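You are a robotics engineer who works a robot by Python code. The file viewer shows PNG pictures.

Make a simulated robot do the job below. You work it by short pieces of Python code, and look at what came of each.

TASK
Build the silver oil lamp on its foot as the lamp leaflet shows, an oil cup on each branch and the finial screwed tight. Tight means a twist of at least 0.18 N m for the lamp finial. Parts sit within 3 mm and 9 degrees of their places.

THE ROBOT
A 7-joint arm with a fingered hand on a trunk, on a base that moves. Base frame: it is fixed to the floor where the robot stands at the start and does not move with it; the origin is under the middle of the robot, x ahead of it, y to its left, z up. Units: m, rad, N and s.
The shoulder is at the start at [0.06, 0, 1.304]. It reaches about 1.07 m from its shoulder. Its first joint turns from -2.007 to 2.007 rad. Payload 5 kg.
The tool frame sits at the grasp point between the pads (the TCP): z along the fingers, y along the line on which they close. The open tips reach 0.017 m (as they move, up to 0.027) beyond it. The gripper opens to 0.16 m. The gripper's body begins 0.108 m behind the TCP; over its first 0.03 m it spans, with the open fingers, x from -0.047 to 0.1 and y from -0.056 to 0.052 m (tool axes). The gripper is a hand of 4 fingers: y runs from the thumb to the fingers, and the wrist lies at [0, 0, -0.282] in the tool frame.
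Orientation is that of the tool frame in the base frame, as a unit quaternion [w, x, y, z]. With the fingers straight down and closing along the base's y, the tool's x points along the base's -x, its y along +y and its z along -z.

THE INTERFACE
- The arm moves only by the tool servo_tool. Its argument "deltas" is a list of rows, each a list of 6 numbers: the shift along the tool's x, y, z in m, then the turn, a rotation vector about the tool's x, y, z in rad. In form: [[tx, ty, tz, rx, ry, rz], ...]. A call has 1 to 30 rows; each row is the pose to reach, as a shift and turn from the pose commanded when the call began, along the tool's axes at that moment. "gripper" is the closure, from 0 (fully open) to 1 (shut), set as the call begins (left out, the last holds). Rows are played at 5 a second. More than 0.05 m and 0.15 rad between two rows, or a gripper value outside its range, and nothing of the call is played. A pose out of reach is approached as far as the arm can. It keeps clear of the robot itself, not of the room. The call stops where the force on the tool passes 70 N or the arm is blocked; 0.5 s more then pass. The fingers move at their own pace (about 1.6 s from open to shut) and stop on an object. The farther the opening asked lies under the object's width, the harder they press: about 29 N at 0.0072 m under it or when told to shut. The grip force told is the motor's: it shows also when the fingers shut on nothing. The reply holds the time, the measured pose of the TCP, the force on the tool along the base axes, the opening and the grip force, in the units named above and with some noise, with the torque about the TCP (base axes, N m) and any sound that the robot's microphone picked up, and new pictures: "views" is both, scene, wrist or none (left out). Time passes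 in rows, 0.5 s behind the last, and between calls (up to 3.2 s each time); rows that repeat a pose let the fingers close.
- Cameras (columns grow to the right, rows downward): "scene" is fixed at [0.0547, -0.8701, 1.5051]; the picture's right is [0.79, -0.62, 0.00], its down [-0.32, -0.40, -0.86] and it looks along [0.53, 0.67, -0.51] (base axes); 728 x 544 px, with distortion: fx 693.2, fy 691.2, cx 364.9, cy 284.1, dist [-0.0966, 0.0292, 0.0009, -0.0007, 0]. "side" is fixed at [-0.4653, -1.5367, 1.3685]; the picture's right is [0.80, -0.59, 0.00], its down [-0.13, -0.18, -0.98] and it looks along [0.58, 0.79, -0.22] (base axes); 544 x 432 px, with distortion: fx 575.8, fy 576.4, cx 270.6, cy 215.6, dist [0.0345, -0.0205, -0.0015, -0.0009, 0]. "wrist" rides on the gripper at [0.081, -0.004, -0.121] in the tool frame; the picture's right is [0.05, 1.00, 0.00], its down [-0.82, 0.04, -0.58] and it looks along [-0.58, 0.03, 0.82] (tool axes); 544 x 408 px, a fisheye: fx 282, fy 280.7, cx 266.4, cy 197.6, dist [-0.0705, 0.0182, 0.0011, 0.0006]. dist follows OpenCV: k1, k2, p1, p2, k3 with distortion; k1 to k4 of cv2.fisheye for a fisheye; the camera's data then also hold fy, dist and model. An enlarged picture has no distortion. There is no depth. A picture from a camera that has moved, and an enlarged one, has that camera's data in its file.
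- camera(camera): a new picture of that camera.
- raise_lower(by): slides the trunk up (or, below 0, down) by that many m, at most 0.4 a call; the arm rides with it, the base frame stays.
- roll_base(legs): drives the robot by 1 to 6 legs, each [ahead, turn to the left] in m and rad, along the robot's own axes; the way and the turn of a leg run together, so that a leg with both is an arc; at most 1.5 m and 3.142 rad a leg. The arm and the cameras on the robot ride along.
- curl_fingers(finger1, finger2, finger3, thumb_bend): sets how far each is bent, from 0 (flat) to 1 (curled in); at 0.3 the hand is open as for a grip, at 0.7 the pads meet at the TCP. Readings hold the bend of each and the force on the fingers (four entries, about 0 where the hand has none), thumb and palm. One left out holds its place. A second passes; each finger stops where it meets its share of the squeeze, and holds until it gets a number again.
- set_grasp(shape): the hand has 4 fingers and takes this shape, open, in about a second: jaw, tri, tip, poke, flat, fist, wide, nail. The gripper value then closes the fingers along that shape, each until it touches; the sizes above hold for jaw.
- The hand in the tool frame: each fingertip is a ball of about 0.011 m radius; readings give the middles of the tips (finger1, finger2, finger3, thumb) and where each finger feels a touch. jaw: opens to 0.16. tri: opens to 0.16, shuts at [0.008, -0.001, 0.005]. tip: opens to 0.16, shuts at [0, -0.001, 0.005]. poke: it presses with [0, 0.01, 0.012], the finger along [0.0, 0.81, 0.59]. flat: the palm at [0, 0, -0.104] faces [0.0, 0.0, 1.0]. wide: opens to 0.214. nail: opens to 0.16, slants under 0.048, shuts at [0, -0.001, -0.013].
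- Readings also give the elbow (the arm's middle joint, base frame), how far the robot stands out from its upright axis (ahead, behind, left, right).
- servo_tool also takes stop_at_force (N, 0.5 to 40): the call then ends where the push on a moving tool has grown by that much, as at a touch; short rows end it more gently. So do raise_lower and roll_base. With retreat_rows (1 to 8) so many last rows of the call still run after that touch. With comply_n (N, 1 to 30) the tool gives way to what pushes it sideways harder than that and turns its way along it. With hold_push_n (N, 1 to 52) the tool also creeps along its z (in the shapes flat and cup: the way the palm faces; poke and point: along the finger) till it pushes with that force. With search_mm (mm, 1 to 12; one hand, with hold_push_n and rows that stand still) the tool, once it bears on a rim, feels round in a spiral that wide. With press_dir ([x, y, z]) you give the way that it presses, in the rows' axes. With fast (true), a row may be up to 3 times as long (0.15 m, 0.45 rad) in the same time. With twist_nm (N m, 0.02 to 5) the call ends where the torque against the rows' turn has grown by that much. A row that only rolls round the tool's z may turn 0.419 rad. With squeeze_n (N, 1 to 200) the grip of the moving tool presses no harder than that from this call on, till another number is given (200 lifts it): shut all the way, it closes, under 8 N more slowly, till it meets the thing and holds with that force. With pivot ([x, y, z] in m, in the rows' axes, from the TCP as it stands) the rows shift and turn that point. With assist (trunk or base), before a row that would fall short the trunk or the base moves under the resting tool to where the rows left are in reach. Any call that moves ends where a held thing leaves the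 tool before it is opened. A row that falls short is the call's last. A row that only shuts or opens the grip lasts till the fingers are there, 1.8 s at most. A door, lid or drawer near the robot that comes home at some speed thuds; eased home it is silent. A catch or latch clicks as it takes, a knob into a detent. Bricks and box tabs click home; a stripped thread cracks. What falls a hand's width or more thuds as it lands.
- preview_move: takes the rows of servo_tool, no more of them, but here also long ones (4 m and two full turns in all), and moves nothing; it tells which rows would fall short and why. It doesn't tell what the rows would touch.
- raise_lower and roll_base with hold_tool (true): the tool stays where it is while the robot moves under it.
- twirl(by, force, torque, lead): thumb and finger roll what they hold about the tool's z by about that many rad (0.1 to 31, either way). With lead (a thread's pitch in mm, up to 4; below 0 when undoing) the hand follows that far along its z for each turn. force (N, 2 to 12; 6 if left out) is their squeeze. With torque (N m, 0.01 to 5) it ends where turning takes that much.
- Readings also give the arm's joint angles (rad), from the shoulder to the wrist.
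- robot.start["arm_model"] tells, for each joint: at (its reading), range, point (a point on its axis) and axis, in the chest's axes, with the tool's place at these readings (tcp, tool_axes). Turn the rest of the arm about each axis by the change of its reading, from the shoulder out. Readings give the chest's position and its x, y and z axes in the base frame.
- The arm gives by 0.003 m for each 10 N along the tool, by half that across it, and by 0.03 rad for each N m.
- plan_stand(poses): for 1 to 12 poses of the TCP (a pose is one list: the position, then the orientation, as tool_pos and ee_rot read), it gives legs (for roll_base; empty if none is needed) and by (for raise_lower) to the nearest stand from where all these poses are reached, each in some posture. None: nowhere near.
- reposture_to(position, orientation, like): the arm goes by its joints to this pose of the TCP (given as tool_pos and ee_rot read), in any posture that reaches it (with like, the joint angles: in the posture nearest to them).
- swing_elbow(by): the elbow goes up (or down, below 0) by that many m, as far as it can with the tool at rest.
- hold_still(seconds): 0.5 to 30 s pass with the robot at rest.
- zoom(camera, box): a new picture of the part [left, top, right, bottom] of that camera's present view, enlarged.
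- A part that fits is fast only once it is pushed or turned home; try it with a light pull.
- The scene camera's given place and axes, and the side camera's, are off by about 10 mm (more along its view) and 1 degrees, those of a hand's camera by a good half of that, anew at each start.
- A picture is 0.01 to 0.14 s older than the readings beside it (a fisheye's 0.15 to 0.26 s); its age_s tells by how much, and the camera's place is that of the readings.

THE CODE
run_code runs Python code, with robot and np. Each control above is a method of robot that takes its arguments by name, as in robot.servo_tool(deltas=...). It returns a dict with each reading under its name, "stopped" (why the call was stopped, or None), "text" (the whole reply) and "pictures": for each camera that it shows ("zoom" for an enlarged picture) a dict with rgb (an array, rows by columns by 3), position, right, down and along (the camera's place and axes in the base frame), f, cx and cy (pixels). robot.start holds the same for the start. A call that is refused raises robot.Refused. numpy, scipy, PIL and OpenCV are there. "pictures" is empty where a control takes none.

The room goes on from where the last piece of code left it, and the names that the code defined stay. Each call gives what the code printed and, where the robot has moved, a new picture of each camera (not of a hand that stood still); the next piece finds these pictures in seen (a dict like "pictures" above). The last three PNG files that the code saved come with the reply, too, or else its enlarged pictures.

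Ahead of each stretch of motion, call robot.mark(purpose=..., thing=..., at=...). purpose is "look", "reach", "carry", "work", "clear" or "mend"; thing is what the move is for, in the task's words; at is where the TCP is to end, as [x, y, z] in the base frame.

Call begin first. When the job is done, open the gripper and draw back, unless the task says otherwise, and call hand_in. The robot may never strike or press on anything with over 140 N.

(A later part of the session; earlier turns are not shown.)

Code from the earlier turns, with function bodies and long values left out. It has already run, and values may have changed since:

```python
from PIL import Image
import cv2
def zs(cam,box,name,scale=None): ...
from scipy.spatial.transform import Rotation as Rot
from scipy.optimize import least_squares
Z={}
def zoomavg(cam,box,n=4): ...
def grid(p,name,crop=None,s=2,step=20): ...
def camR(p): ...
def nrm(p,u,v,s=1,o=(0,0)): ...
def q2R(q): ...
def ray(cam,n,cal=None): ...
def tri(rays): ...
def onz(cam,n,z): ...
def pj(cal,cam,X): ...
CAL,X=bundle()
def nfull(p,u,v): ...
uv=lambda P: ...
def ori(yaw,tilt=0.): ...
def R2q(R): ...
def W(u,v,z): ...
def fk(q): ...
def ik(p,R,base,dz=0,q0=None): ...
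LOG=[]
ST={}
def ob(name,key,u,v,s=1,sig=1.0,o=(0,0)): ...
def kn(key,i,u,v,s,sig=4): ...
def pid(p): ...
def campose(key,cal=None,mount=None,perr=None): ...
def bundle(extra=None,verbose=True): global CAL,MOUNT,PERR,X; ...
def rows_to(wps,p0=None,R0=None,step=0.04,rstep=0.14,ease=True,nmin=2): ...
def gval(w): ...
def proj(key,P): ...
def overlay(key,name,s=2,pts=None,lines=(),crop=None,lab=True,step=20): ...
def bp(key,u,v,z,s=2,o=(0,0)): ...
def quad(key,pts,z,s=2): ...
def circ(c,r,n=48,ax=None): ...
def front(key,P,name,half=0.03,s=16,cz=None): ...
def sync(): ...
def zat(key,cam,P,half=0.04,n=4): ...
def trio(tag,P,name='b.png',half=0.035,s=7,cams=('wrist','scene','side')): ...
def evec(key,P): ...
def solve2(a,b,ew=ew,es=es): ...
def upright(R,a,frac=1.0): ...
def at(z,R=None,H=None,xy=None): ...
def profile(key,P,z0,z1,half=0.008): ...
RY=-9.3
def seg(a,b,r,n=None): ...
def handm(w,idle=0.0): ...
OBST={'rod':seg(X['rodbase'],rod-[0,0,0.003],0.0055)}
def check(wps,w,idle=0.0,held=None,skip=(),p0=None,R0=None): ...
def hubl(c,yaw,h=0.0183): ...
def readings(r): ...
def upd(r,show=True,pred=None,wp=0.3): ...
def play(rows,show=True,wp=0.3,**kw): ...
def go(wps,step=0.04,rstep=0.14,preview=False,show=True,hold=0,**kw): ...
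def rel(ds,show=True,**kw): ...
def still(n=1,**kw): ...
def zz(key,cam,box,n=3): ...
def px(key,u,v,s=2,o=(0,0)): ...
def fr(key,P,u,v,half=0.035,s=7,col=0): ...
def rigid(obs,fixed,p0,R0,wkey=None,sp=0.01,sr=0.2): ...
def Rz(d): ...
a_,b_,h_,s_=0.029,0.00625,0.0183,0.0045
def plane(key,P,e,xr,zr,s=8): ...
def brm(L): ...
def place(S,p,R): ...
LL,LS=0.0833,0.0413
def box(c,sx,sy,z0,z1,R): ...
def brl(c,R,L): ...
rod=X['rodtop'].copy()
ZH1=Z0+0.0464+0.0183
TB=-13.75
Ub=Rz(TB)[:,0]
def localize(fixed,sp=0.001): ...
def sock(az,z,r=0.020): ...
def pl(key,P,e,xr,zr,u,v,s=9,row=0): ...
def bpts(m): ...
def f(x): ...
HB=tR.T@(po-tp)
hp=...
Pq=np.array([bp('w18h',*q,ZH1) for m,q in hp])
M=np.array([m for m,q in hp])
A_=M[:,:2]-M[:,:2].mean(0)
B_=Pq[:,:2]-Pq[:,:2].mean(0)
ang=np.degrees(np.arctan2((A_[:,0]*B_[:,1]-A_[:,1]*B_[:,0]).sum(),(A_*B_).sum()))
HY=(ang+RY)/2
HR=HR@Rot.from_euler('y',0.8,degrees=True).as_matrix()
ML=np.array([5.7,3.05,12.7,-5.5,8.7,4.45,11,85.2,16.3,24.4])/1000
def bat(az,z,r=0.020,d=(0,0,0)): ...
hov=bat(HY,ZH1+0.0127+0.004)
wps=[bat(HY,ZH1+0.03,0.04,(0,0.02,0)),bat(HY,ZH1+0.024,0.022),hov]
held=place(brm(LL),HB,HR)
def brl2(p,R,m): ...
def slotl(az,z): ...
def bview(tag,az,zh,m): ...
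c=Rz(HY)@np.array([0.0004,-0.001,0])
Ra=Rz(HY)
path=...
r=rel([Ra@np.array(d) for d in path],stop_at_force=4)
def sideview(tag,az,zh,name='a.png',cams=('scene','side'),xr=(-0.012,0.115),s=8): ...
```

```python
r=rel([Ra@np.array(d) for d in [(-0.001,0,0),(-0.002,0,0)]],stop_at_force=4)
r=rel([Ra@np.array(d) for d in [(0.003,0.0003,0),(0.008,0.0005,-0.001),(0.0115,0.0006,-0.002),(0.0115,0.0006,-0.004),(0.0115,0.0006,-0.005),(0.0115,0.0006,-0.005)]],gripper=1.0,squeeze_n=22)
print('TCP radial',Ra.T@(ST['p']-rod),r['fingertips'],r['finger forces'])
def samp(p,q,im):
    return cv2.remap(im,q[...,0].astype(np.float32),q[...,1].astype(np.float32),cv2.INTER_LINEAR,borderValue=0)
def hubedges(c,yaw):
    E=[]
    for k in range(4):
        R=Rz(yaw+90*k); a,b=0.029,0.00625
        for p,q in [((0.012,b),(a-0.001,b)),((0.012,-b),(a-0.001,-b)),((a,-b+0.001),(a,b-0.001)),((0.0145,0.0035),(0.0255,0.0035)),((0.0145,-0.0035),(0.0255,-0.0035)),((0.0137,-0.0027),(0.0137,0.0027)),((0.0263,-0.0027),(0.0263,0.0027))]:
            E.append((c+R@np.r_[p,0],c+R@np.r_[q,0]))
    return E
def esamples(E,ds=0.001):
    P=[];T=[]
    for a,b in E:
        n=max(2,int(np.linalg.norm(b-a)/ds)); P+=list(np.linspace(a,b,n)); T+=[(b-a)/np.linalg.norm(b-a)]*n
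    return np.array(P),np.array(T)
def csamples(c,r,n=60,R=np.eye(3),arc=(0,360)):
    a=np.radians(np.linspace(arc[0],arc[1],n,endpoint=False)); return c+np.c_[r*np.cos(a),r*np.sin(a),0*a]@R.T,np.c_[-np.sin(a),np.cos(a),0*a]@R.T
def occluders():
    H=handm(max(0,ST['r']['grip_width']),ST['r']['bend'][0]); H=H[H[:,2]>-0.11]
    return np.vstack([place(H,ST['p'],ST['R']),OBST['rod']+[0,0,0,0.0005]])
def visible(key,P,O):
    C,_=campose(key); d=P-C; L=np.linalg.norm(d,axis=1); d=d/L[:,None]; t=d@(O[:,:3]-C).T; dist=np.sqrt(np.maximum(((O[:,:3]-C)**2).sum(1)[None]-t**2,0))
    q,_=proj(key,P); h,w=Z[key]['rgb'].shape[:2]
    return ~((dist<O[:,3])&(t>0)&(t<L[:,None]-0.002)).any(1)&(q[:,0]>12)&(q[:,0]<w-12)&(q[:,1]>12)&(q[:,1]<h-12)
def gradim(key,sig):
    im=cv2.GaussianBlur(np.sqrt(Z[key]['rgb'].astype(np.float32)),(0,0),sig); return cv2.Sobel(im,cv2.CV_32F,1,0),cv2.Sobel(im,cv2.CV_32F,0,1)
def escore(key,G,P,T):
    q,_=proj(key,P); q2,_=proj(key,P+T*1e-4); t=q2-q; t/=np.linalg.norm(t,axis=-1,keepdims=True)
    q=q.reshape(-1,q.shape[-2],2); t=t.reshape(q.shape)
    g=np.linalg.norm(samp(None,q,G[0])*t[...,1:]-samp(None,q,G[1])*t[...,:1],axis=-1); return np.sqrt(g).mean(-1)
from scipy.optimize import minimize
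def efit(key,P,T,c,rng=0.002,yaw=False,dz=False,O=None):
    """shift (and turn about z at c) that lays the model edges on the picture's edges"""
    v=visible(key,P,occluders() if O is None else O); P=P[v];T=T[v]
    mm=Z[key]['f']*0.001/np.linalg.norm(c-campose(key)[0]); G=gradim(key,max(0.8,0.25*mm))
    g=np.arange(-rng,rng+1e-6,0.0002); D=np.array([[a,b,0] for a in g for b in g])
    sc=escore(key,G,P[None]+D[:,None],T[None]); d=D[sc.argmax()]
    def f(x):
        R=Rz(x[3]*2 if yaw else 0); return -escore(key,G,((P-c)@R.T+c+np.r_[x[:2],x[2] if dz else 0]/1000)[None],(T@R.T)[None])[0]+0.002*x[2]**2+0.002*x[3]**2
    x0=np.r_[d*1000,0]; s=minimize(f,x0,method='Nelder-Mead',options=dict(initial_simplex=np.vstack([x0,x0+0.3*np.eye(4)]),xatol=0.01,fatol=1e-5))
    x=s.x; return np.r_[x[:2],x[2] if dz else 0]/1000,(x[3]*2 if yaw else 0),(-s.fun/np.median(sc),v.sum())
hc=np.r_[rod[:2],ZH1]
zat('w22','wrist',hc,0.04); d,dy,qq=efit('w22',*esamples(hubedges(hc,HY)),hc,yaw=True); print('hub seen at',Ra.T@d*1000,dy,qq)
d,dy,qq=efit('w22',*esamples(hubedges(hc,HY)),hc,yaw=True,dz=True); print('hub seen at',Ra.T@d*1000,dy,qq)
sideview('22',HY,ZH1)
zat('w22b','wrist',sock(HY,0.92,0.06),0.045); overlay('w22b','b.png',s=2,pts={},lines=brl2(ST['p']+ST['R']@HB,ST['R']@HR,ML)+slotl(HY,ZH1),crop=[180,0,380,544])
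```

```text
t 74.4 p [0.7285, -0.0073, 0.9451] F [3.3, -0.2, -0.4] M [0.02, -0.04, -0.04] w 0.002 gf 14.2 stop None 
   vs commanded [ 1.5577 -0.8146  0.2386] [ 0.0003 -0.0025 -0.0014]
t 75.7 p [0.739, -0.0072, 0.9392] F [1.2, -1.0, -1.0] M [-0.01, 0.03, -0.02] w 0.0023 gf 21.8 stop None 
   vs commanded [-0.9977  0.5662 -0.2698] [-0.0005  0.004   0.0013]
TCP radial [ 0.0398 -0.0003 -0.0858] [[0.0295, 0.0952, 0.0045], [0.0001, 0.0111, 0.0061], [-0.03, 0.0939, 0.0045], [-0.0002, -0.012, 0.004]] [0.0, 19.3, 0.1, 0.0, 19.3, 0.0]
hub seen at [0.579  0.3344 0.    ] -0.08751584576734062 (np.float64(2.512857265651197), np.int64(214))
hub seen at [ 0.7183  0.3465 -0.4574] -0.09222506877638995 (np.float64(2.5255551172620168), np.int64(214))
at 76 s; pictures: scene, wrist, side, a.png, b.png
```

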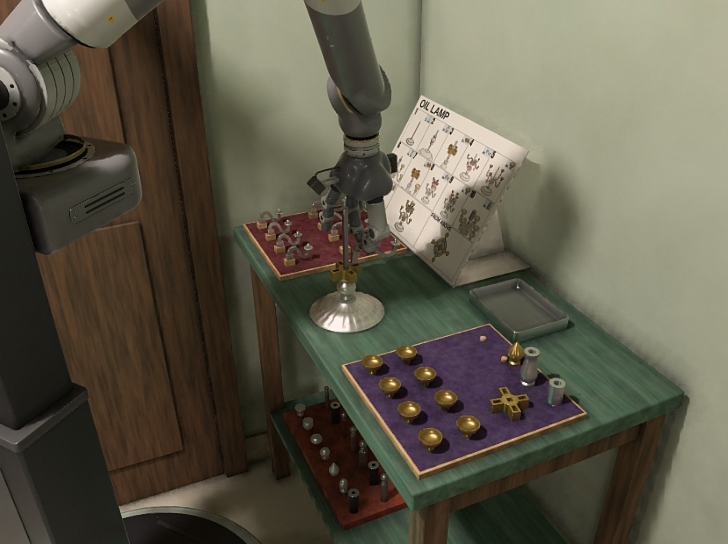

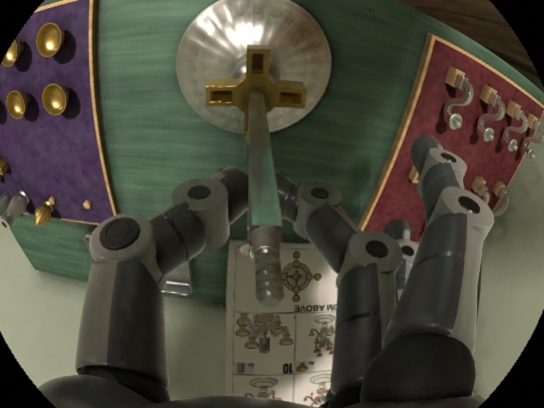

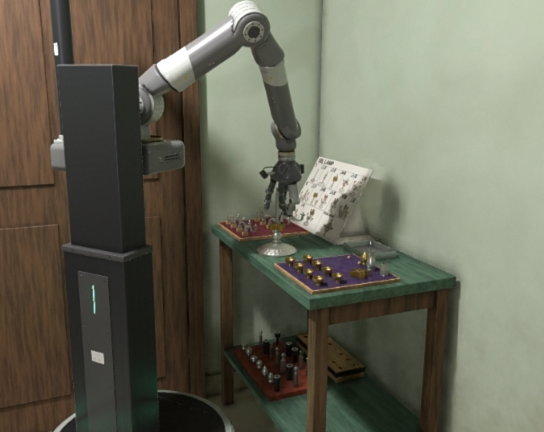

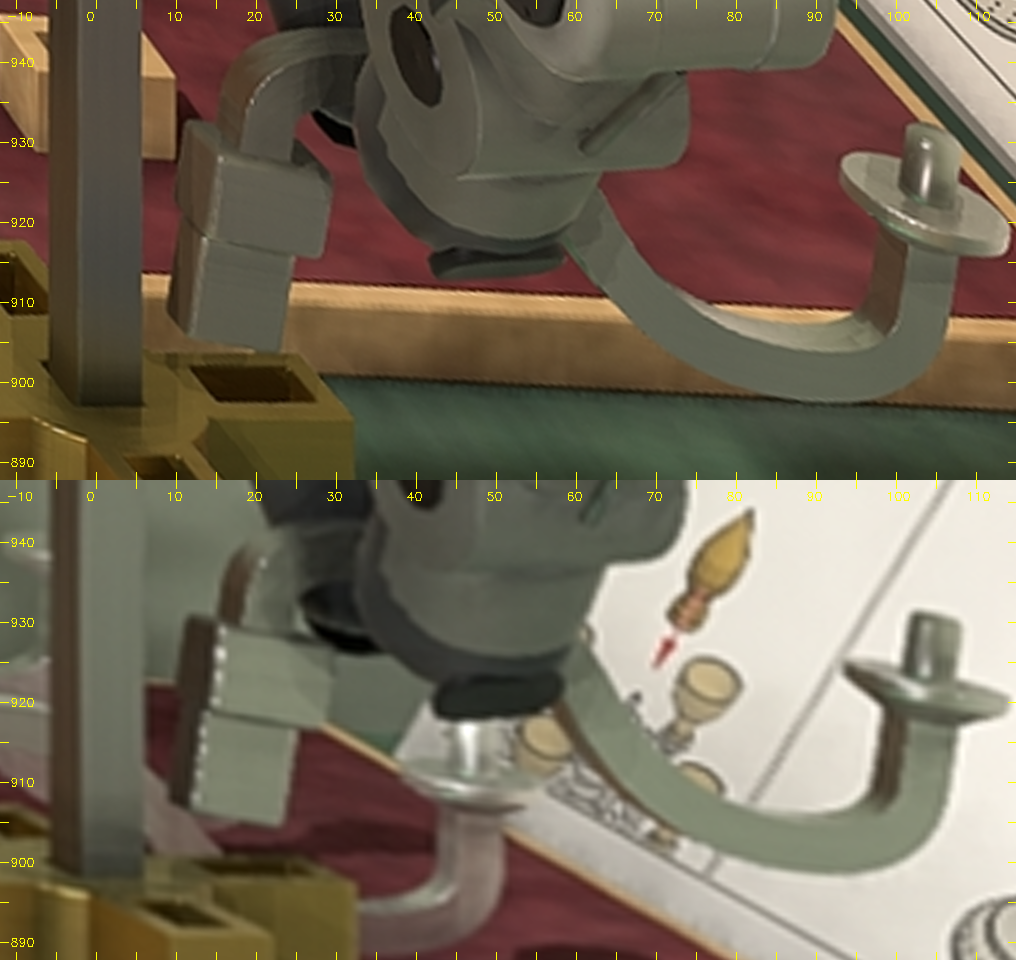

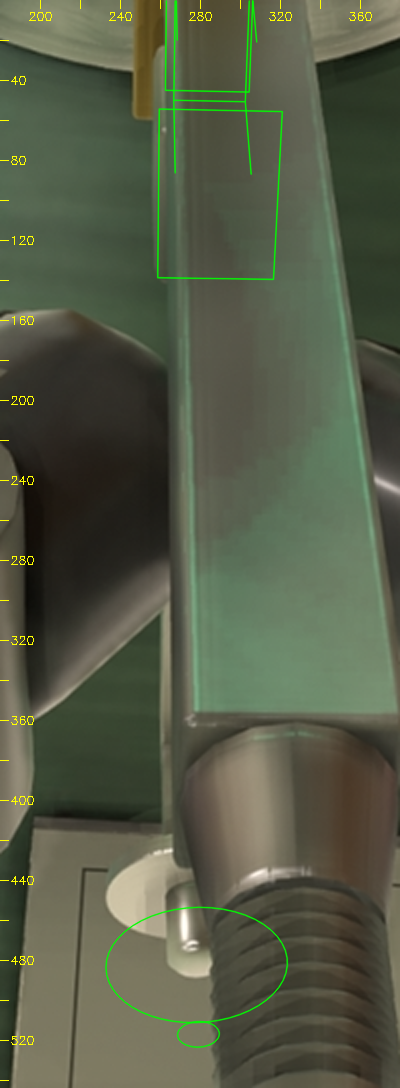

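```python
def shiftpose(d,keys=()):
    """the world was seen shifted by d: move the pose estimate (and these wrist pictures) by -d"""
    ST['p']=ST['p']-d
    for k in keys: Z[k]['position']=Z[k]['position']-d
def fitb(pk,m,sig=(0.0007,0.0005,0.0007,0.02,0.2,0.015),stool=0.0003):
    D=bpts(m); pc=np.array([0,-0.001,0.005])
    def pose(x):
        Dm=Rot.from_rotvec(x[3:6]).as_matrix(); return pc+Dm@(HB-pc)+x[:3],Dm@HR
    def f(x):
        hb,hr=pose(x); r=[x[:6]/np.array(sig),x[6:9]/stool]
        for n,key,nn,sg in pk:
            C,Rc=campose(key); P=ST['p']+ST['R']@(hb+hr@(D[n] if isinstance(n,str) else np.array(n)))
            if Z[key]['cam']!='wrist': P=P+x[6:9]
            xc=(P-C)@Rc; r.append((xc[:2]/xc[2]-nn)*xc[2]/sg)
        return np.concatenate(r)
    s=least_squares(f,np.zeros(9),x_scale=0.001,loss='soft_l1'); x=s.x
    print('in-hand shift',x[:3]*1000,'turn',np.degrees(x[3:6]),'tool',x[6:9]*1000,'res',np.linalg.norm(s.fun[9:].reshape(-1,2),axis=1).round(1))
    return pose(x)
shiftpose(d,('w22','w22b'))
a1=('sc22',hc,Ra[:,0],(-0.012,0.115),(ZH1-0.012,ZH1+0.048)); a2=('si22',)+a1[1:]
pk=[(n,'sc22',pl(*a1,*q,s=8),0.0002) for n,q in dict(t0br=(189,343),t0fr=(280,353),t0bl=(167,315),t1fr=(294,257),k0fr=(323,258),k1br=(219,152),k1bl=(186,120),pin=(936,133),disc=(925,200)).items()]
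pk+=[(n,'si22',pl(*a2,*q,s=8,row=1),0.0003) for n,q in dict(t0br=(192,816),t0fr=(282,826),k0fr=(324,727),k1br=(222,624),pin=(937,616),disc=(926,688)).items()]
pk+=[('pin','w22b',px('w22b',191,958,2,(180,0)),0.0002)]
HB,HR=fitb(pk,ML)
def tipstate(az,zh,m):
    Rb_=ST['R']@HR; t=Rz(az).T@(ST['p']+ST['R']@HB+Rb_@np.array([0,0,-m[2]])-sock(az,zh))*1000
    print('tip (rad,tan,z)',t.round(2),'roll,pitch,yaw',Rot.from_matrix(Rz(az).T@Rb_).as_euler('xyz',degrees=True).round(1),'hand pitch',np.degrees(np.arcsin(ST['R'][:,2]@Rz(az)[:,0])).round(1)); return t
tipstate(HY,ZH1,ML);
```

```text
in-hand shift [ 0.1748 -0.129  -0.7712] turn [1.9967 8.1928 0.4499] tool [0.1231 0.4798 0.4045] res [0.6 1.8 1.8 2.  2.9 2.8 2.2 1.5 1.4 1.8 0.5 0.9 0.2 0.5 3.3 1.1]
tip (rad,tan,z) [-4.73 -1.41  6.24] roll,pitch,yaw [-2.1  8.3 -0.3] hand pitch 3.4
at 76 s; pictures: none, as the robot has not moved
```

```python
HB0,HR0=HB.copy(),HR.copy()
pk2=pk+[(n,'w22b',px('w22b',*q,2,(180,0)),0.00008) for n,q in dict(k0br=(158,45),k1br=(153,130),k1fr=(156,275)).items()]
def fitb(pk,m,sig=(0.0007,0.0005,0.0007,0.03,0.2,0.015),stool=0.0005,latonly=()):
    D=bpts(m); pc=np.array([0,-0.001,0.005])
    def pose(x):
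        Dm=Rot.from_rotvec(x[3:6]).as_matrix(); return pc+Dm@(HB-pc)+x[:3],Dm@HR
    def f(x):
        hb,hr=pose(x); r=[x[:6]/np.array(sig),x[6:9]/stool]
        for n,key,nn,sg in pk:
            C,Rc=campose(key); P=ST['p']+ST['R']@(hb+hr@(D[n] if isinstance(n,str) else np.array(n)))
            if Z[key]['cam']!='wrist': P=P+x[6:9]
            xc=(P-C)@Rc; r.append((xc[:2]/xc[2]-nn)*xc[2]/sg*([1,0.2] if (n,key) in latonly else 1))
        return np.concatenate(r)
    s=least_squares(f,np.zeros(9),x_scale=0.001,loss='soft_l1'); x=s.x
    print('in-hand shift',x[:3]*1000,'turn',np.degrees(x[3:6]),'tool',x[6:9]*1000,'res',np.linalg.norm(s.fun[9:].reshape(-1,2),axis=1).round(1))
    return pose(x)
HB,HR=fitb(pk2,ML,latonly=[(n,'w22b') for n in ('k0br','k1br','k1fr')]); tipstate(HY,ZH1,ML)
def tipat(az,zh,m,z,pitch=0,d=(0,0)):
    R=Rz(az)@Rot.from_euler('y',pitch,degrees=True).as_matrix()@HR.T
    return (sock(az,zh+z)+Rz(az)@np.r_[d,0]-R@(HB+HR@np.array([0,0,-m[2]])),R)
def hubloc(tag,zh,yaw=None):
    hc=np.r_[rod[:2],zh]; k='wh'+tag; zat(k,'wrist',hc,0.04,n=2); d,dy,qq=efit(k,*esamples(hubedges(hc,HY if yaw is None else yaw)),hc,yaw=True,dz=True)
    print('  hub seen at',(d*1000).round(2),'dyaw %.1f'%dy,'q %.1f n %d'%qq); shiftpose(d,(k,)); return d,dy
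```

```text
in-hand shift [-0.258   0.2268  0.2002] turn [-0.5493 -0.0392  0.0768] tool [0.0734 0.4864 0.3842] res [0.7 1.3 2.2 2.2 2.8 3.1 2.2 1.4 1.6 1.6 0.5 1.4 0.8 0.3 3.2 2.3 4.2 4.5 0.9]
tip (rad,tan,z) [-4.44 -0.87  6.05] roll,pitch,yaw [-1.5  8.3 -0.3] hand pitch 3.4
at 76 s; pictures: none, as the robot has not moved
```

```python
pc=np.array([0,-0.001,0.005]); Dm=Rot.from_rotvec(ST['R'].T@Ra[:,0]*np.radians(0.5)).as_matrix(); HB=pc+Dm@(HB-pc); HR=Dm@HR; tipstate(HY,ZH1,ML)
robot.mark(purpose='carry',thing='first long branch into the lower hub',at=[float(a) for a in sock(HY,0.926,0.04)])
r=go([tipat(HY,ZH1,ML,0.005,5.5),tipat(HY,ZH1,ML,0.0018,5.5)],step=0.002,rstep=0.02,hold=1)
hubloc('23',ZH1); tipstate(HY,ZH1,ML)
def tipview(tag,az,zh,m,name='a.png',half=0.02):
    c=sock(az,zh+0.004); ims=[]; L=brl2(ST['p']+ST['R']@HB,ST['R']@HR,m)[:6]+slotl(az,zh)
    for cam in ('scene','side'):
        k=cam[:2]+tag; zat(k,cam,c,0.03,n=6); q,dep=proj(k,c); h=half*Z[k]['f']/dep; s=260/h
        M=np.array([[s,0,260-s*q[0]],[0,s,260-s*q[1]]]); im=cv2.warpAffine(Z[k]['rgb'],M,(520,520),flags=cv2.INTER_CUBIC)
        for l in L:
            for qq in proj(k,l)[0]@M[:,:2].T+M[:,2]: cv2.circle(im,tuple((qq*16).astype(int)),28,(0,255,0),-1,cv2.LINE_AA,4)
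        ims.append(im)
    Image.fromarray(np.hstack(ims)).save(name)
tipview('23',HY,ZH1,ML)
```

```text
tip (rad,tan,z) [-4.44 -0.61  6.05] roll,pitch,yaw [-1.   8.3 -0.2] hand pitch 3.4
t 77.4 p [0.741, -0.007, 0.938] F [0.9, -0.2, -0.6] M [0.0, 0.0, 0.0] w 0.0024 gf 21.4 stop None 
   vs commanded [0.3431 0.9463 0.9569] [-0.0032 -0.0023 -0.0029]
   q [1.189, 0.862, 0.651, 2.032, -1.164, 0.538, -0.913]
  hub seen at [ 0.15  0.46 -0.37] dyaw -0.1 q 2.5 n 228
tip (rad,tan,z) [0.16 0.17 2.77] roll,pitch,yaw [-0.2  5.3 -0.2] hand pitch 6.3
at 77 s; pictures: scene, wrist, side, a.png
```

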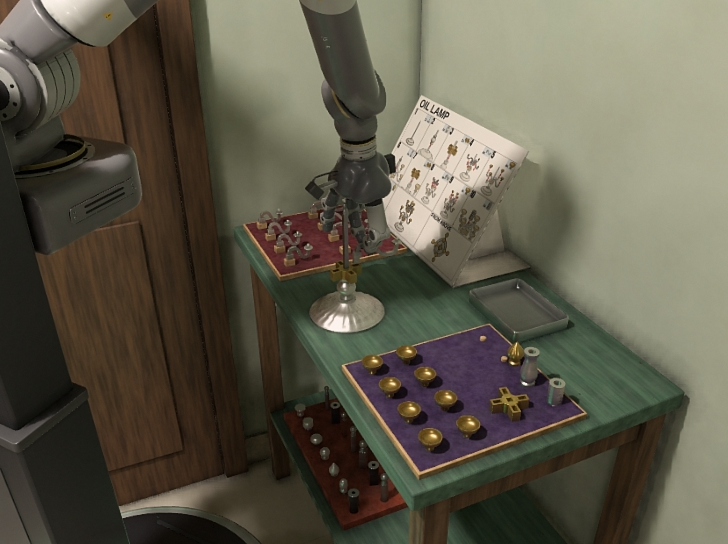

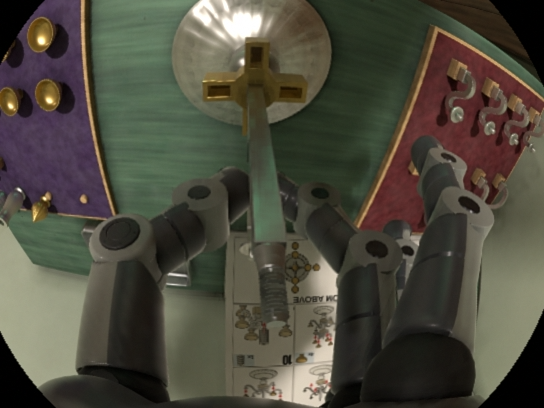

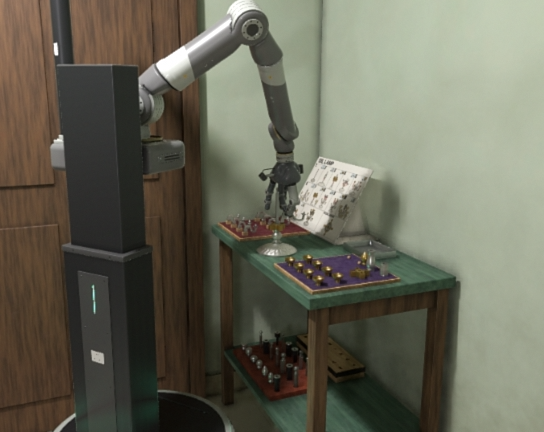

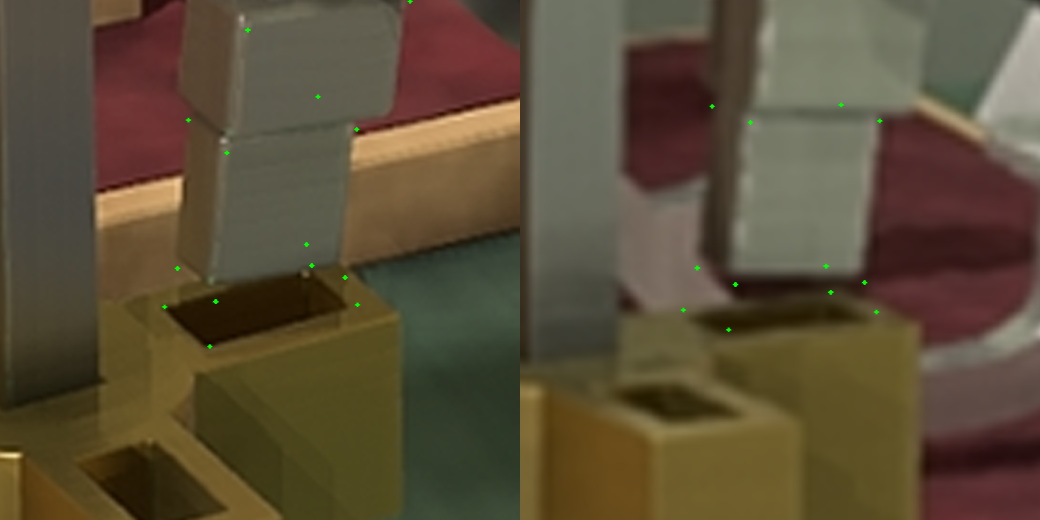

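```python
r=rel([[0,0,-z] for z in (0.0012,0.0024,0.0035,0.0045,0.0055)],stop_at_force=2)
hubloc('24',ZH1); tipstate(HY,ZH1,ML); tipview('24',HY,ZH1,ML)
```

```text
t 78.9 p [0.7404, -0.0079, 0.9316] F [0.2, -0.4, -1.8] M [0.0, 0.0, -0.02] w 0.0024 gf 22.4 stop None 
   vs commanded [-0.3385  0.0925 -1.2775] [-0.0003 -0.0005 -0.0013]
  hub seen at [ 0.21 -0.05 -0.18] dyaw -0.2 q 2.7 n 228
tip (rad,tan,z) [-0.21  0.23 -3.2 ] roll,pitch,yaw [-0.2  5.3 -0.3] hand pitch 6.4
at 79 s; pictures: scene, wrist, side, a.png
```

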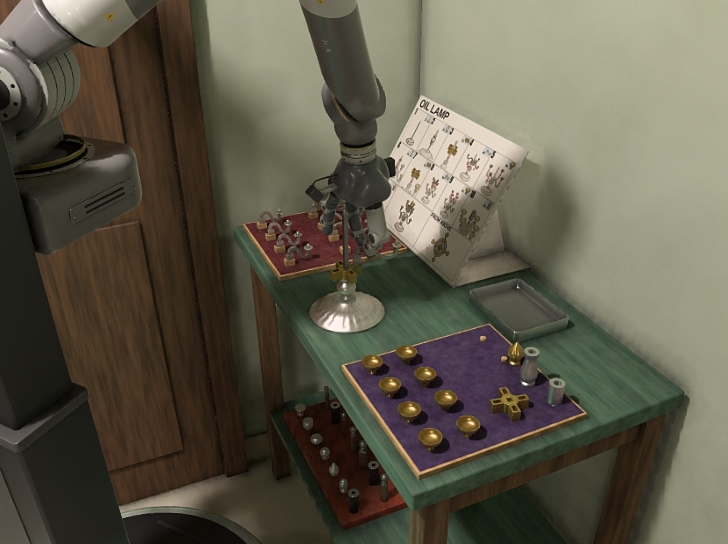

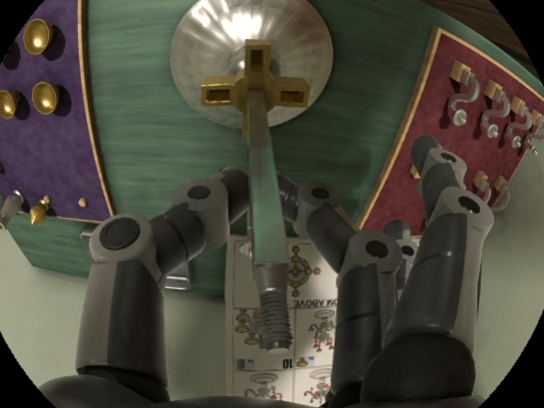

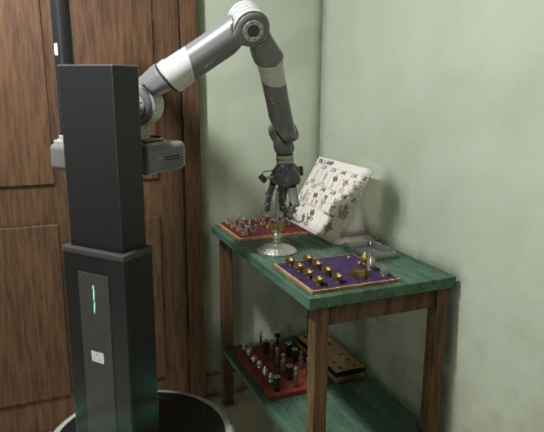

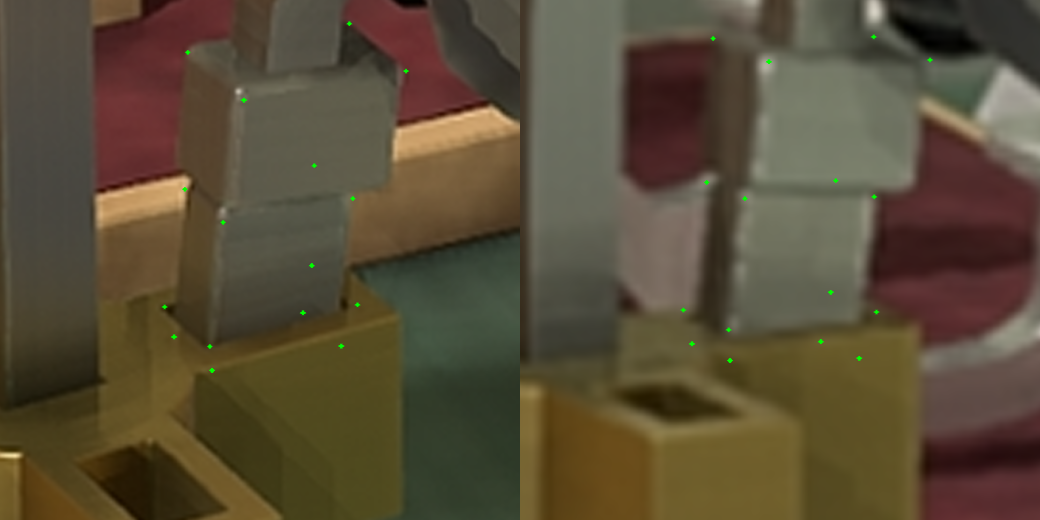

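```python
def relr(ds,**kw):
    """rows of (base-frame shift, base-frame rotation vector)"""
    rows=[[float(a) for a in np.r_[ST['R'].T@np.asarray(d,float),ST['R'].T@np.asarray(w,float)]] for d,w in ds]
    return play(rows,wp=0.5,**kw)
ty=Ra[:,1]
r=relr([(Ra@np.array([x,0,-z])/1000,ty*np.radians(a)) for x,z,a in [(0,2,0),(-0.6,4,0.3),(-1.5,6,0.8),(-2.4,7.5,1.5),(-2.7,9,2),(-2.7,10.5,2)]],stop_at_force=5)
print(r['finger forces'],ST['p']); tipview('25',HY,ZH1,ML)
```

```text
t 80.8 p [0.7402, -0.007, 0.9265] F [1.2, -0.6, 0.0] M [-0.01, 0.0, -0.04] w 0.0023 gf 21.8 stop stopped in row 6: the force on the tool changed by as much as was asked; the commanded pose now lies on the row's line, as far along as the tool got 
[0.1, 20.5, 0.0, 0.0, 20.7, 0.0] [ 0.7397 -0.0069  0.9268]
at 81 s; pictures: scene, wrist, side, a.png
```

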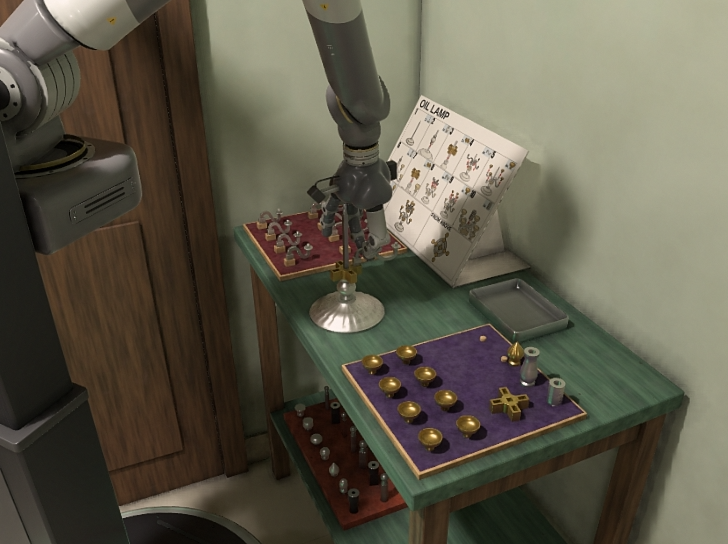

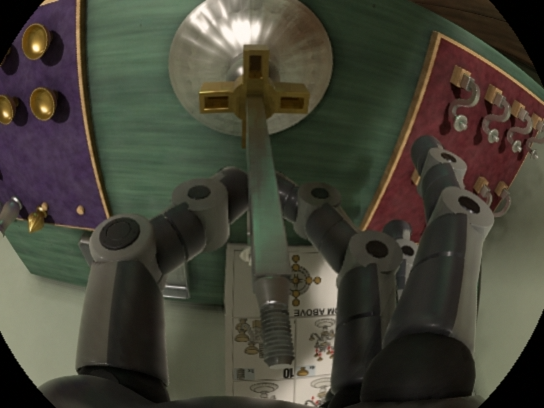

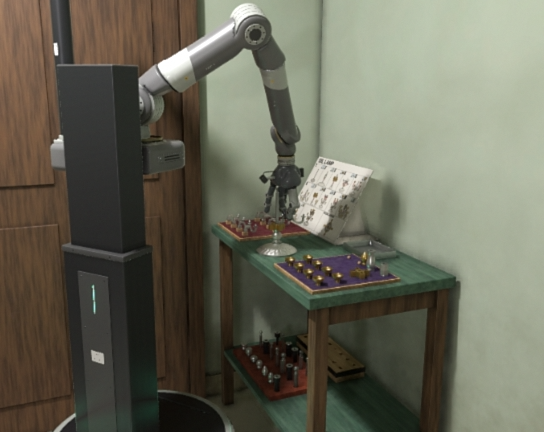

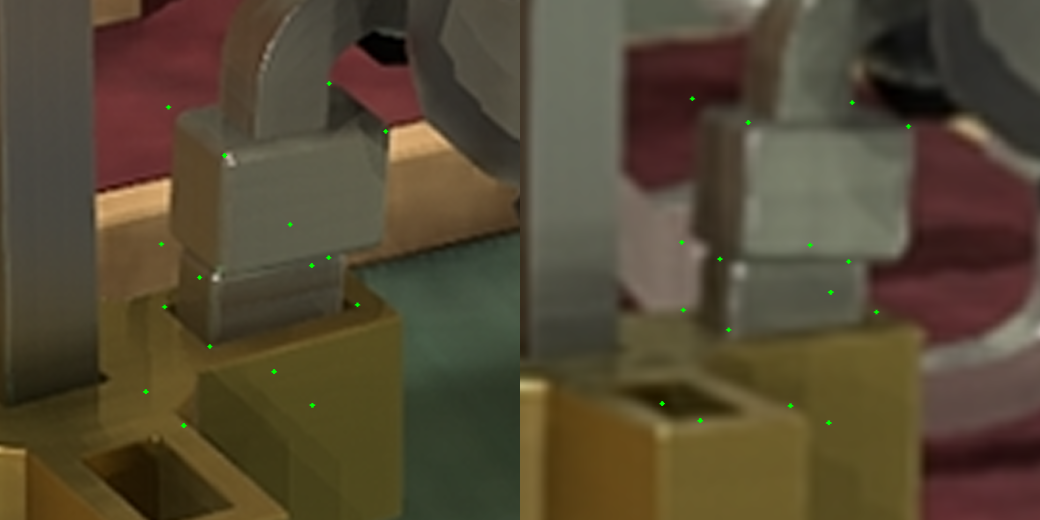

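```python
print(ST['R'].T@(rod-ST['p'])); print(LOG[-1]['text'][:400])
ims=[]
for c in ('scene','side'):
    zat(c[:2]+'26',c,rod,0.05); ims.append(front(c[:2]+'26',rod+[0,0,-0.005],None,half=0.04,s=6))
Image.fromarray(np.hstack(ims)).save('a.png')
```

```text
[ 0.0326  0.0067 -0.1017]
time: 80.8
tool_pos: [0.7402, -0.007, 0.9265]
ee_rot: [0.043, 0.076, 0.996, 0.033]
contact_force: [1.2, -0.6, 0.0]
moment: [-0.01, 0.0, -0.04]
grip_width: 0.0023
gripper_force: 21.8
shape: tip
bend: [0.27, 0.7, 0.27, 0.7]
finger forces: [0.1, 20.5, 0.0, 0.0, 20.7, 0.0]
fingertips: [[0.0295, 0.0952, 0.0045], [0.0001, 0.0116, 0.0058], [-0.03, 0.0939, 0.0045], [-0.0002, -0.012, 0.004]]
touch: [-, [0.
at 81 s; pictures: a.png
```

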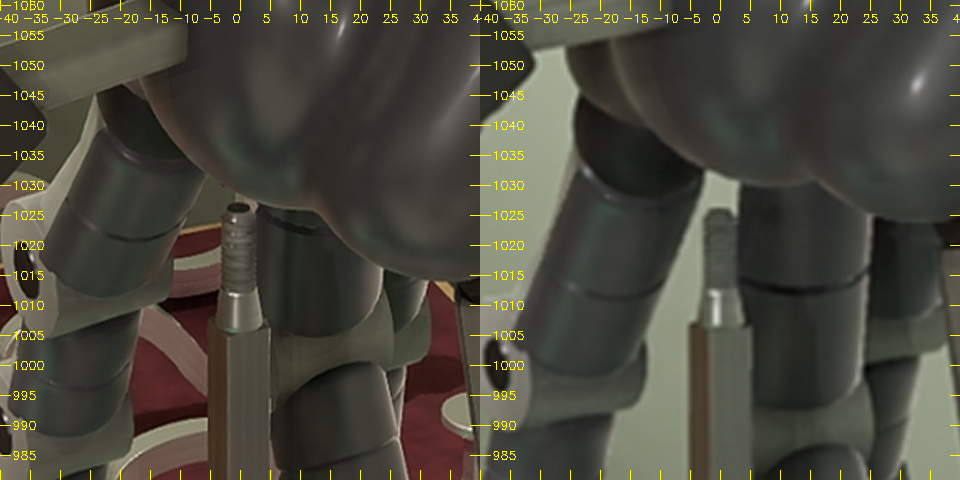

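```python
r=relr([(Ra@np.array([x,0,-z])/1000,ty*np.radians(a)) for x,z,a in [(0,0.5,2.5),(0,1.5,5),(0,2.5,7.5),(0,4,9.5),(0,5.5,10),(0,7,10),(0,8,10)]],stop_at_force=7,squeeze_n=9)
print(r['finger forces'],ST['p'],ST['R'].T@(rod-ST['p'])); tipview('25',HY,ZH1,ML)
```

```text
t 82.9 p [0.7392, -0.0073, 0.9226] F [2.8, -1.5, 3.2] M [-0.04, -0.03, -0.01] w 0.0018 gf 8.3 stop stopped in row 7: the force on the tool changed by as much as was asked; the commanded pose now lies on the row's line, as far along as the tool got 
[0.0, 10.1, 0.0, 0.0, 10.4, 0.1] [ 0.7391 -0.0075  0.9221] [ 0.05    0.0072 -0.0991]
at 83 s; pictures: scene, wrist, side, a.png
```

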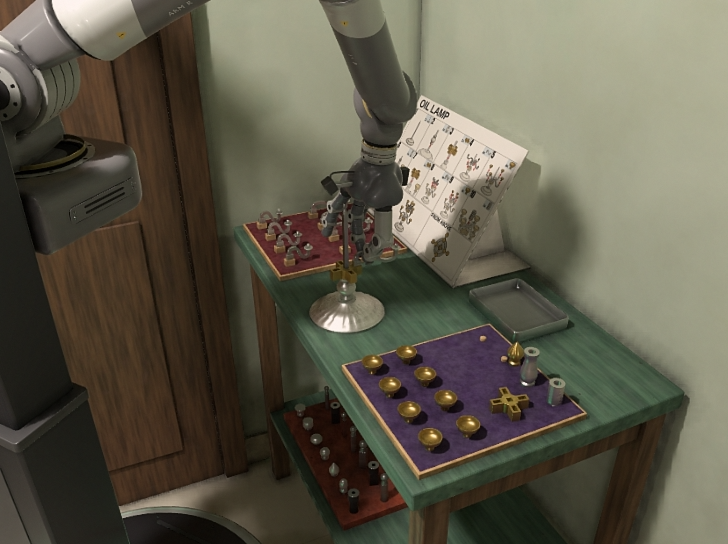

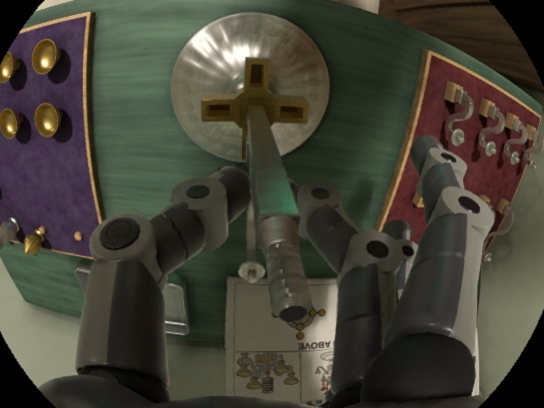

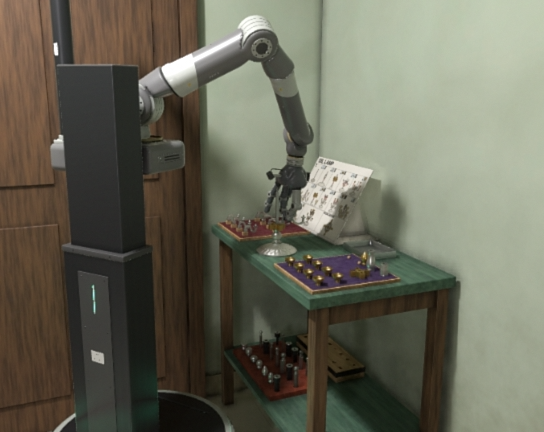

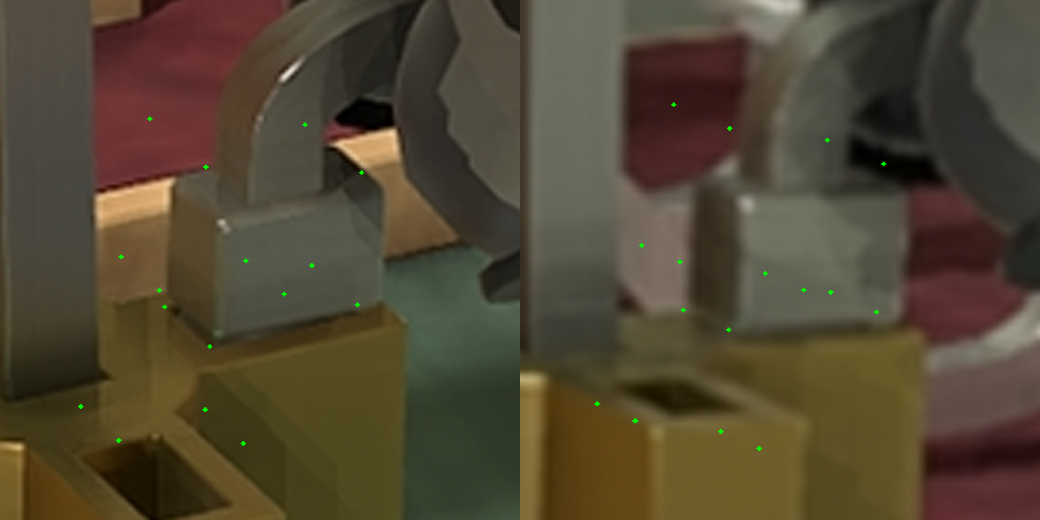

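```python
robot.mark(purpose='clear',thing='first long branch',at=[float(a) for a in sock(HY,0.96,0.06)])
r=upd(robot.curl_fingers(finger1=0,finger3=0)); print(r['fingertips'],r['finger forces'],r['bend'])
r=still(1,gripper=gval(0.026)); print(r['fingertips'],r['finger forces'],r['shape'])
tipview('25',HY,ZH1,ML)
def bedges(m,long=True,tenon=True):
    tl,tw,td,xb,xf,bw,bh,L,zd,zp=m; E=[]; bw=bw-0.0001
    for s in (-1,1):
        if tenon: E.append(((-tl,s*tw,-td+0.001),(-tl,s*tw,-0.001)))
        E.append(((xb,s*bw,0.001),(xb,s*bw,bh-0.001))); E.append(((xb+0.001,s*bw,bh),(xf-0.001,s*bw,bh)))
        top=[(0.002,0.020),(0.008,0.0245),(0.017,0.0265),(0.028,0.024),(0.038,0.017)] if long else [(0.0,0.018),(0.004,0.0235),(0.011,0.0262),(0.018,0.023)]
        low=[(0.058,-0.001),(0.068,-0.002)] if long else []
        for pts in (top,low):
            for a,b in zip(pts,pts[1:]): E.append(((a[0],s*0.003,a[1]),(b[0],s*0.003,b[1])))
    if tenon: E+=[((-tl,-tw+0.0008,-td),(-tl,tw-0.0008,-td))]*3
    E+=[((xb,-bw+0.001,0),(xb,bw-0.001,0))]
    P,T=esamples([(np.array(a),np.array(b)) for a,b in E],0.0008); P2,T2=csamples(np.array([L,0,zd-0.0004]),0.0089,60)
    return np.vstack([P,P2]),np.vstack([T,T2])
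def inhand(key,hb,hr,m,long=True,tenon=True,name=None,sig=(0.5,0.7,0.5,3,6,2)):
    P,T=bedges(m,long,tenon); tp,tR=Z[key]['tp'],Z[key]['tR']; pc=np.array([0,-0.001,0.005])
    O=place(handm(0.003)[lambda H:H][0] if False else handm(0.003),tp,tR); O=O[np.abs((O[:,:3]-tp)@tR[:,0])<0.005]; O=O[(O[:,:3]-tp)@tR[:,2]>-0.1]
    v=visible(key,tp+(hb+P@hr.T)@tR.T,O); P=P[v];T=T[v]; mm=Z[key]['f']*0.001/0.16; sig=np.array(sig,float)
    def pose(x):
        Dm=Rot.from_rotvec(np.radians(x[3:6])).as_matrix(); return pc+Dm@(hb-pc)+x[:3]/1000,Dm@hr
    def f(x,G):
        a,b=pose(x); return -escore(key,G,(tp+(a+P@b.T)@tR.T)[None],(T@b.T@tR.T)[None])[0]*(1-0.006*((x/sig)**2).sum())
    G=gradim(key,0.45*mm); c=[np.array([0,y,0,ro,pi,ya]) for y in (-0.7,0,0.7) for ro in (-4,-2,0,2,4) for pi in np.arange(-3,9.1,1) for ya in (-1,0,1)]
    sc=np.array([f(x,G) for x in c]); G2=gradim(key,0.2*mm); best=None
    for i in np.argsort(sc)[:4]:
        x=c[i]
        for g in (G,G2):
            s=minimize(f,x,args=(g,),method='Nelder-Mead',options=dict(initial_simplex=np.vstack([x,x+np.diag([.3,.3,.3,1,.5,.5])]),xatol=0.01,fatol=1e-5,maxfev=900)); x=s.x
        if best is None or s.fun<best.fun: best=s
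    x=best.x; a,b=pose(x); print('  in hand: shift',x[:3].round(2),'turn',x[3:].round(1),'score %.2f'%-best.fun,'tip in tool',((a+b@np.array([0,0,-m[2]]))*1000).round(2))
    if name:
        q,_=proj(key,tp+(a+P@b.T)@tR.T); im=cv2.resize(Z[key]['rgb'],None,fx=2,fy=2,interpolation=cv2.INTER_CUBIC)
        for qq in q*2+0.5: cv2.circle(im,tuple((qq*16).astype(int)),16,(255,0,0),-1,cv2.LINE_AA,4)
        l,t=(q.min(0)*2-40).astype(int).clip(0); r_,b_2=(q.max(0)*2+40).astype(int)
        Image.fromarray(np.rot90(im[t:b_2,l:r_]).copy()).save(name)
    return a,b
hb0=np.array([0.0178+0.0016,0.0003-0.0007,0.0256]); hr0=ori(0).T@Rz(0)
inhand('w18',hb0,hr0,ML,name='b.png');
```

```text
t 83.9 p [0.7389, -0.007, 0.923] F [2.29, -0.79, 2.31] M [-0.01, -0.02, 0.04] w 0.1112 gf 8.3 stop None 
[[0.0303, 0.11, -0.0042], [-0.0005, 0.0108, 0.0059], [-0.0298, 0.1093, -0.0034], [0.0004, -0.013, 0.0039]] [0.1, 8.3, 0.0, 0.0, 8.6, 0.1] [0.15, 0.7, 0.15, 0.7]
t 85.4 p [0.739, -0.0068, 0.9198] F [0.84, -0.36, 0.74] M [0.01, -0.01, 0.02] w 0.0258 gf 0.1 stop None 
   vs commanded [-0.6193  0.4143 -1.8594] [ 0.0001  0.0012 -0.0002]
[[0.0297, 0.1223, -0.0128], [0.0001, 0.023, 0.0051], [-0.0298, 0.1216, -0.0107], [-0.0003, -0.0257, 0.0043]] [0.0, 0.0, 0.1, 0.1, 0.0, 0.0] tip
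  in hand: shift [ 0.01  0.47 -0.44] turn [3.2 3.2 0. ] score 3.09 tip in tool [21.22 -1.75 36.72]
at 85 s; pictures: scene, wrist, side, a.png, b.png
```

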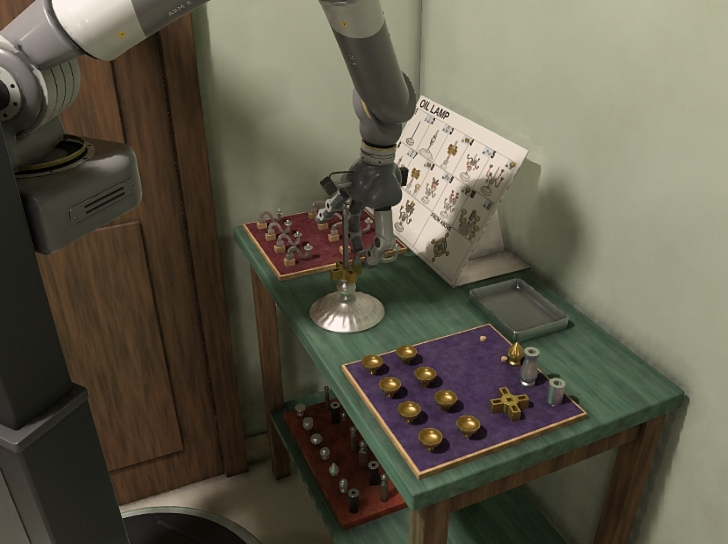

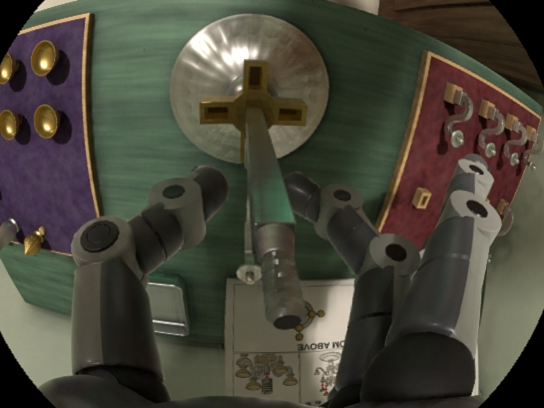

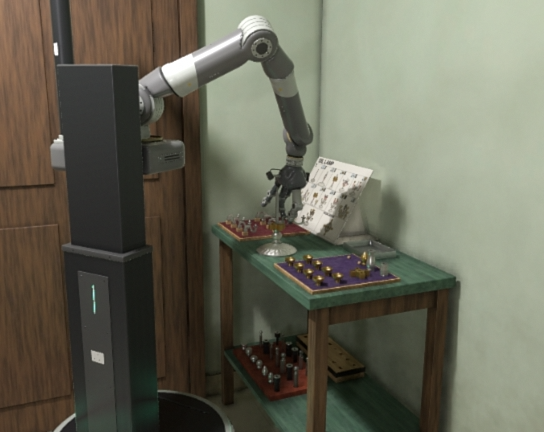

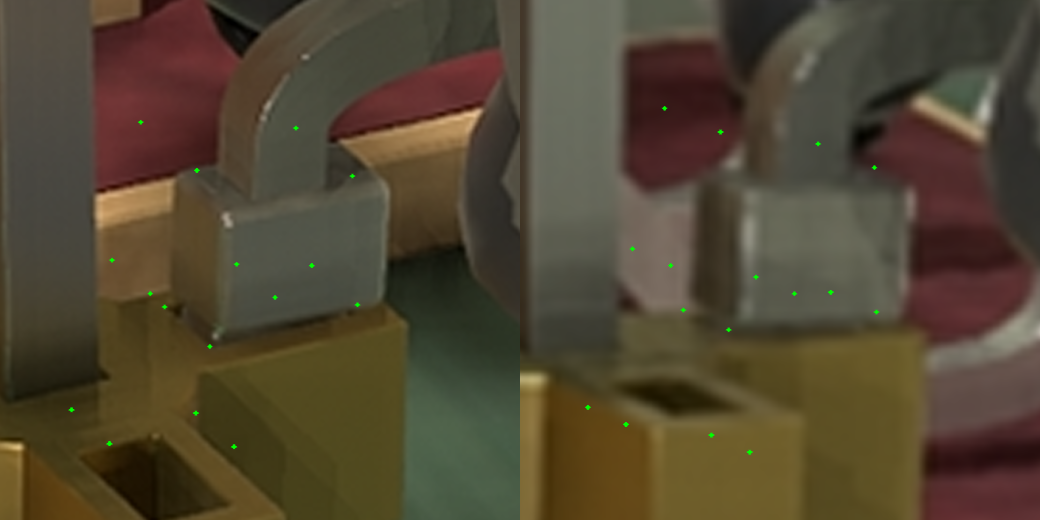

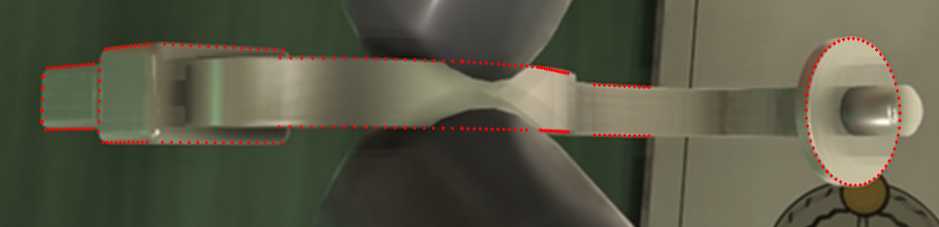

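```python
MS=ML.copy(); MS[7]=0.0432
def BT(k): return np.r_[(X[k]-(ML if k[0]=='l' else MS)[7]*Ub)[:2],0.8265]
def SAG(k): return Rot.from_euler('y',0.8,degrees=True).as_matrix()
def lampbr(az,zh,L): return place(brm(L),sock(az,zh,0.0216),Rz(az))
OBST['LA']=lampbr(HY,ZH1,LL); del OBST['l1']
PIN=np.array([0,-0.001,0.0038])
def gpose(k,yaw,tilt):
    R=ori(yaw,tilt); return BT(k)+(0.0185 if k[0]=='l' else 0.0115)*Ub+[0,0,0.0228]-R@PIN,R
def brloc(tag,k):
    m=ML if k[0]=='l' else MS; P,T=bedges(m,k[0]=='l',False); R=Rz(TB)@SAG(k); c=BT(k); key='wb'+tag
    zat(key,'wrist',c+m[7]*0.4*Ub+[0,0,0.015],0.05,n=2); Pw=c+P@R.T
    d,dy,qq=efit(key,Pw,T@R.T,c+0.018*Ub,rng=0.003,yaw=True); print('  branch seen at',(Rz(TB).T@d*1000).round(2),'dyaw %.1f'%dy,'q %.1f n %d'%qq)
    q,_=proj(key,(Pw-c-0.018*Ub)@Rz(dy).T+c+0.018*Ub+d); im=cv2.resize(Z[key]['rgb'],None,fx=2,fy=2,interpolation=cv2.INTER_CUBIC)
    for qq in q*2+0.5: cv2.circle(im,tuple((qq*16).astype(int)),16,(255,0,0),-1,cv2.LINE_AA,4)
    l,t=(q.min(0)*2-40).astype(int).clip(0); r_,b_2=(q.max(0)*2+40).astype(int); Image.fromarray(np.rot90(im[t:b_2,l:r_]).copy()).save('a.png')
    return d,dy
G,Rg=gpose('l2',360+TB,-10); p0=ST['p'].copy(); Rc=ST['R'].copy()
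wps=[(p0+Ra[:,0]*0.004+[0,0,0.028],Rc),(np.array([0.80,0.09,0.955]),ori(348,-8)),(G+[-0.008,-0.02,0.06],Rg),(G+[0,0,0.035],Rg),(G+[0,0,0.018],Rg)]
check(wps,0.026,0.0)
robot.mark(purpose='reach',thing='second long branch',at=[float(a) for a in G])
r=go(wps,step=0.035,hold=1)
d,dy=brloc('27','l2')
hc=np.r_[rod[:2],ZH1]; zat('sc27','scene',hc,0.05,n=6); print(efit('sc27',*esamples(hubedges(hc,HY)),hc,yaw=True,O=np.vstack([OBST['rod'],OBST['LA']])))
overlay('sc27','b.png',s=2,pts={},lines=hubl(hc,HY)+brl2(sock(HY,ZH1),Rz(HY),ML)[1:2]+brl2(sock(HY,ZH1),Rz(HY),ML)[-2:],crop=[230,90,728,380])
```

```text
LA 7mm @0.00 [ 0.    -0.024  0.004]; l2 13mm @0.98 [ 0.    -0.024  0.004]; rod 13mm @0.00 [ 0.03   0.03  -0.104]; l3 18mm @0.98 [ 0.     0.046 -0.012]
t 88.3 p [0.8623, 0.2343, 0.8698] F [0.8, -0.7, -0.4] M [0.02, -0.03, -0.01] w 0.0258 gf 0.0 stop None 
   vs commanded [-1.3506 -1.3909 -1.4655] [-0.0033  0.0018  0.0024]
   q [0.553, 1.332, 0.644, 1.141, -1.009, 1.22, -1.108]
  branch seen at [0.96 0.09 0.  ] dyaw -0.1 q 3.8 n 242
(array([0.0004, 0.0008, 0.    ]), np.float64(-1.4749691953140418), (np.float64(1.6379815835227993), np.int64(237)))
at 88 s; pictures: scene, wrist, side, a.png, b.png
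```

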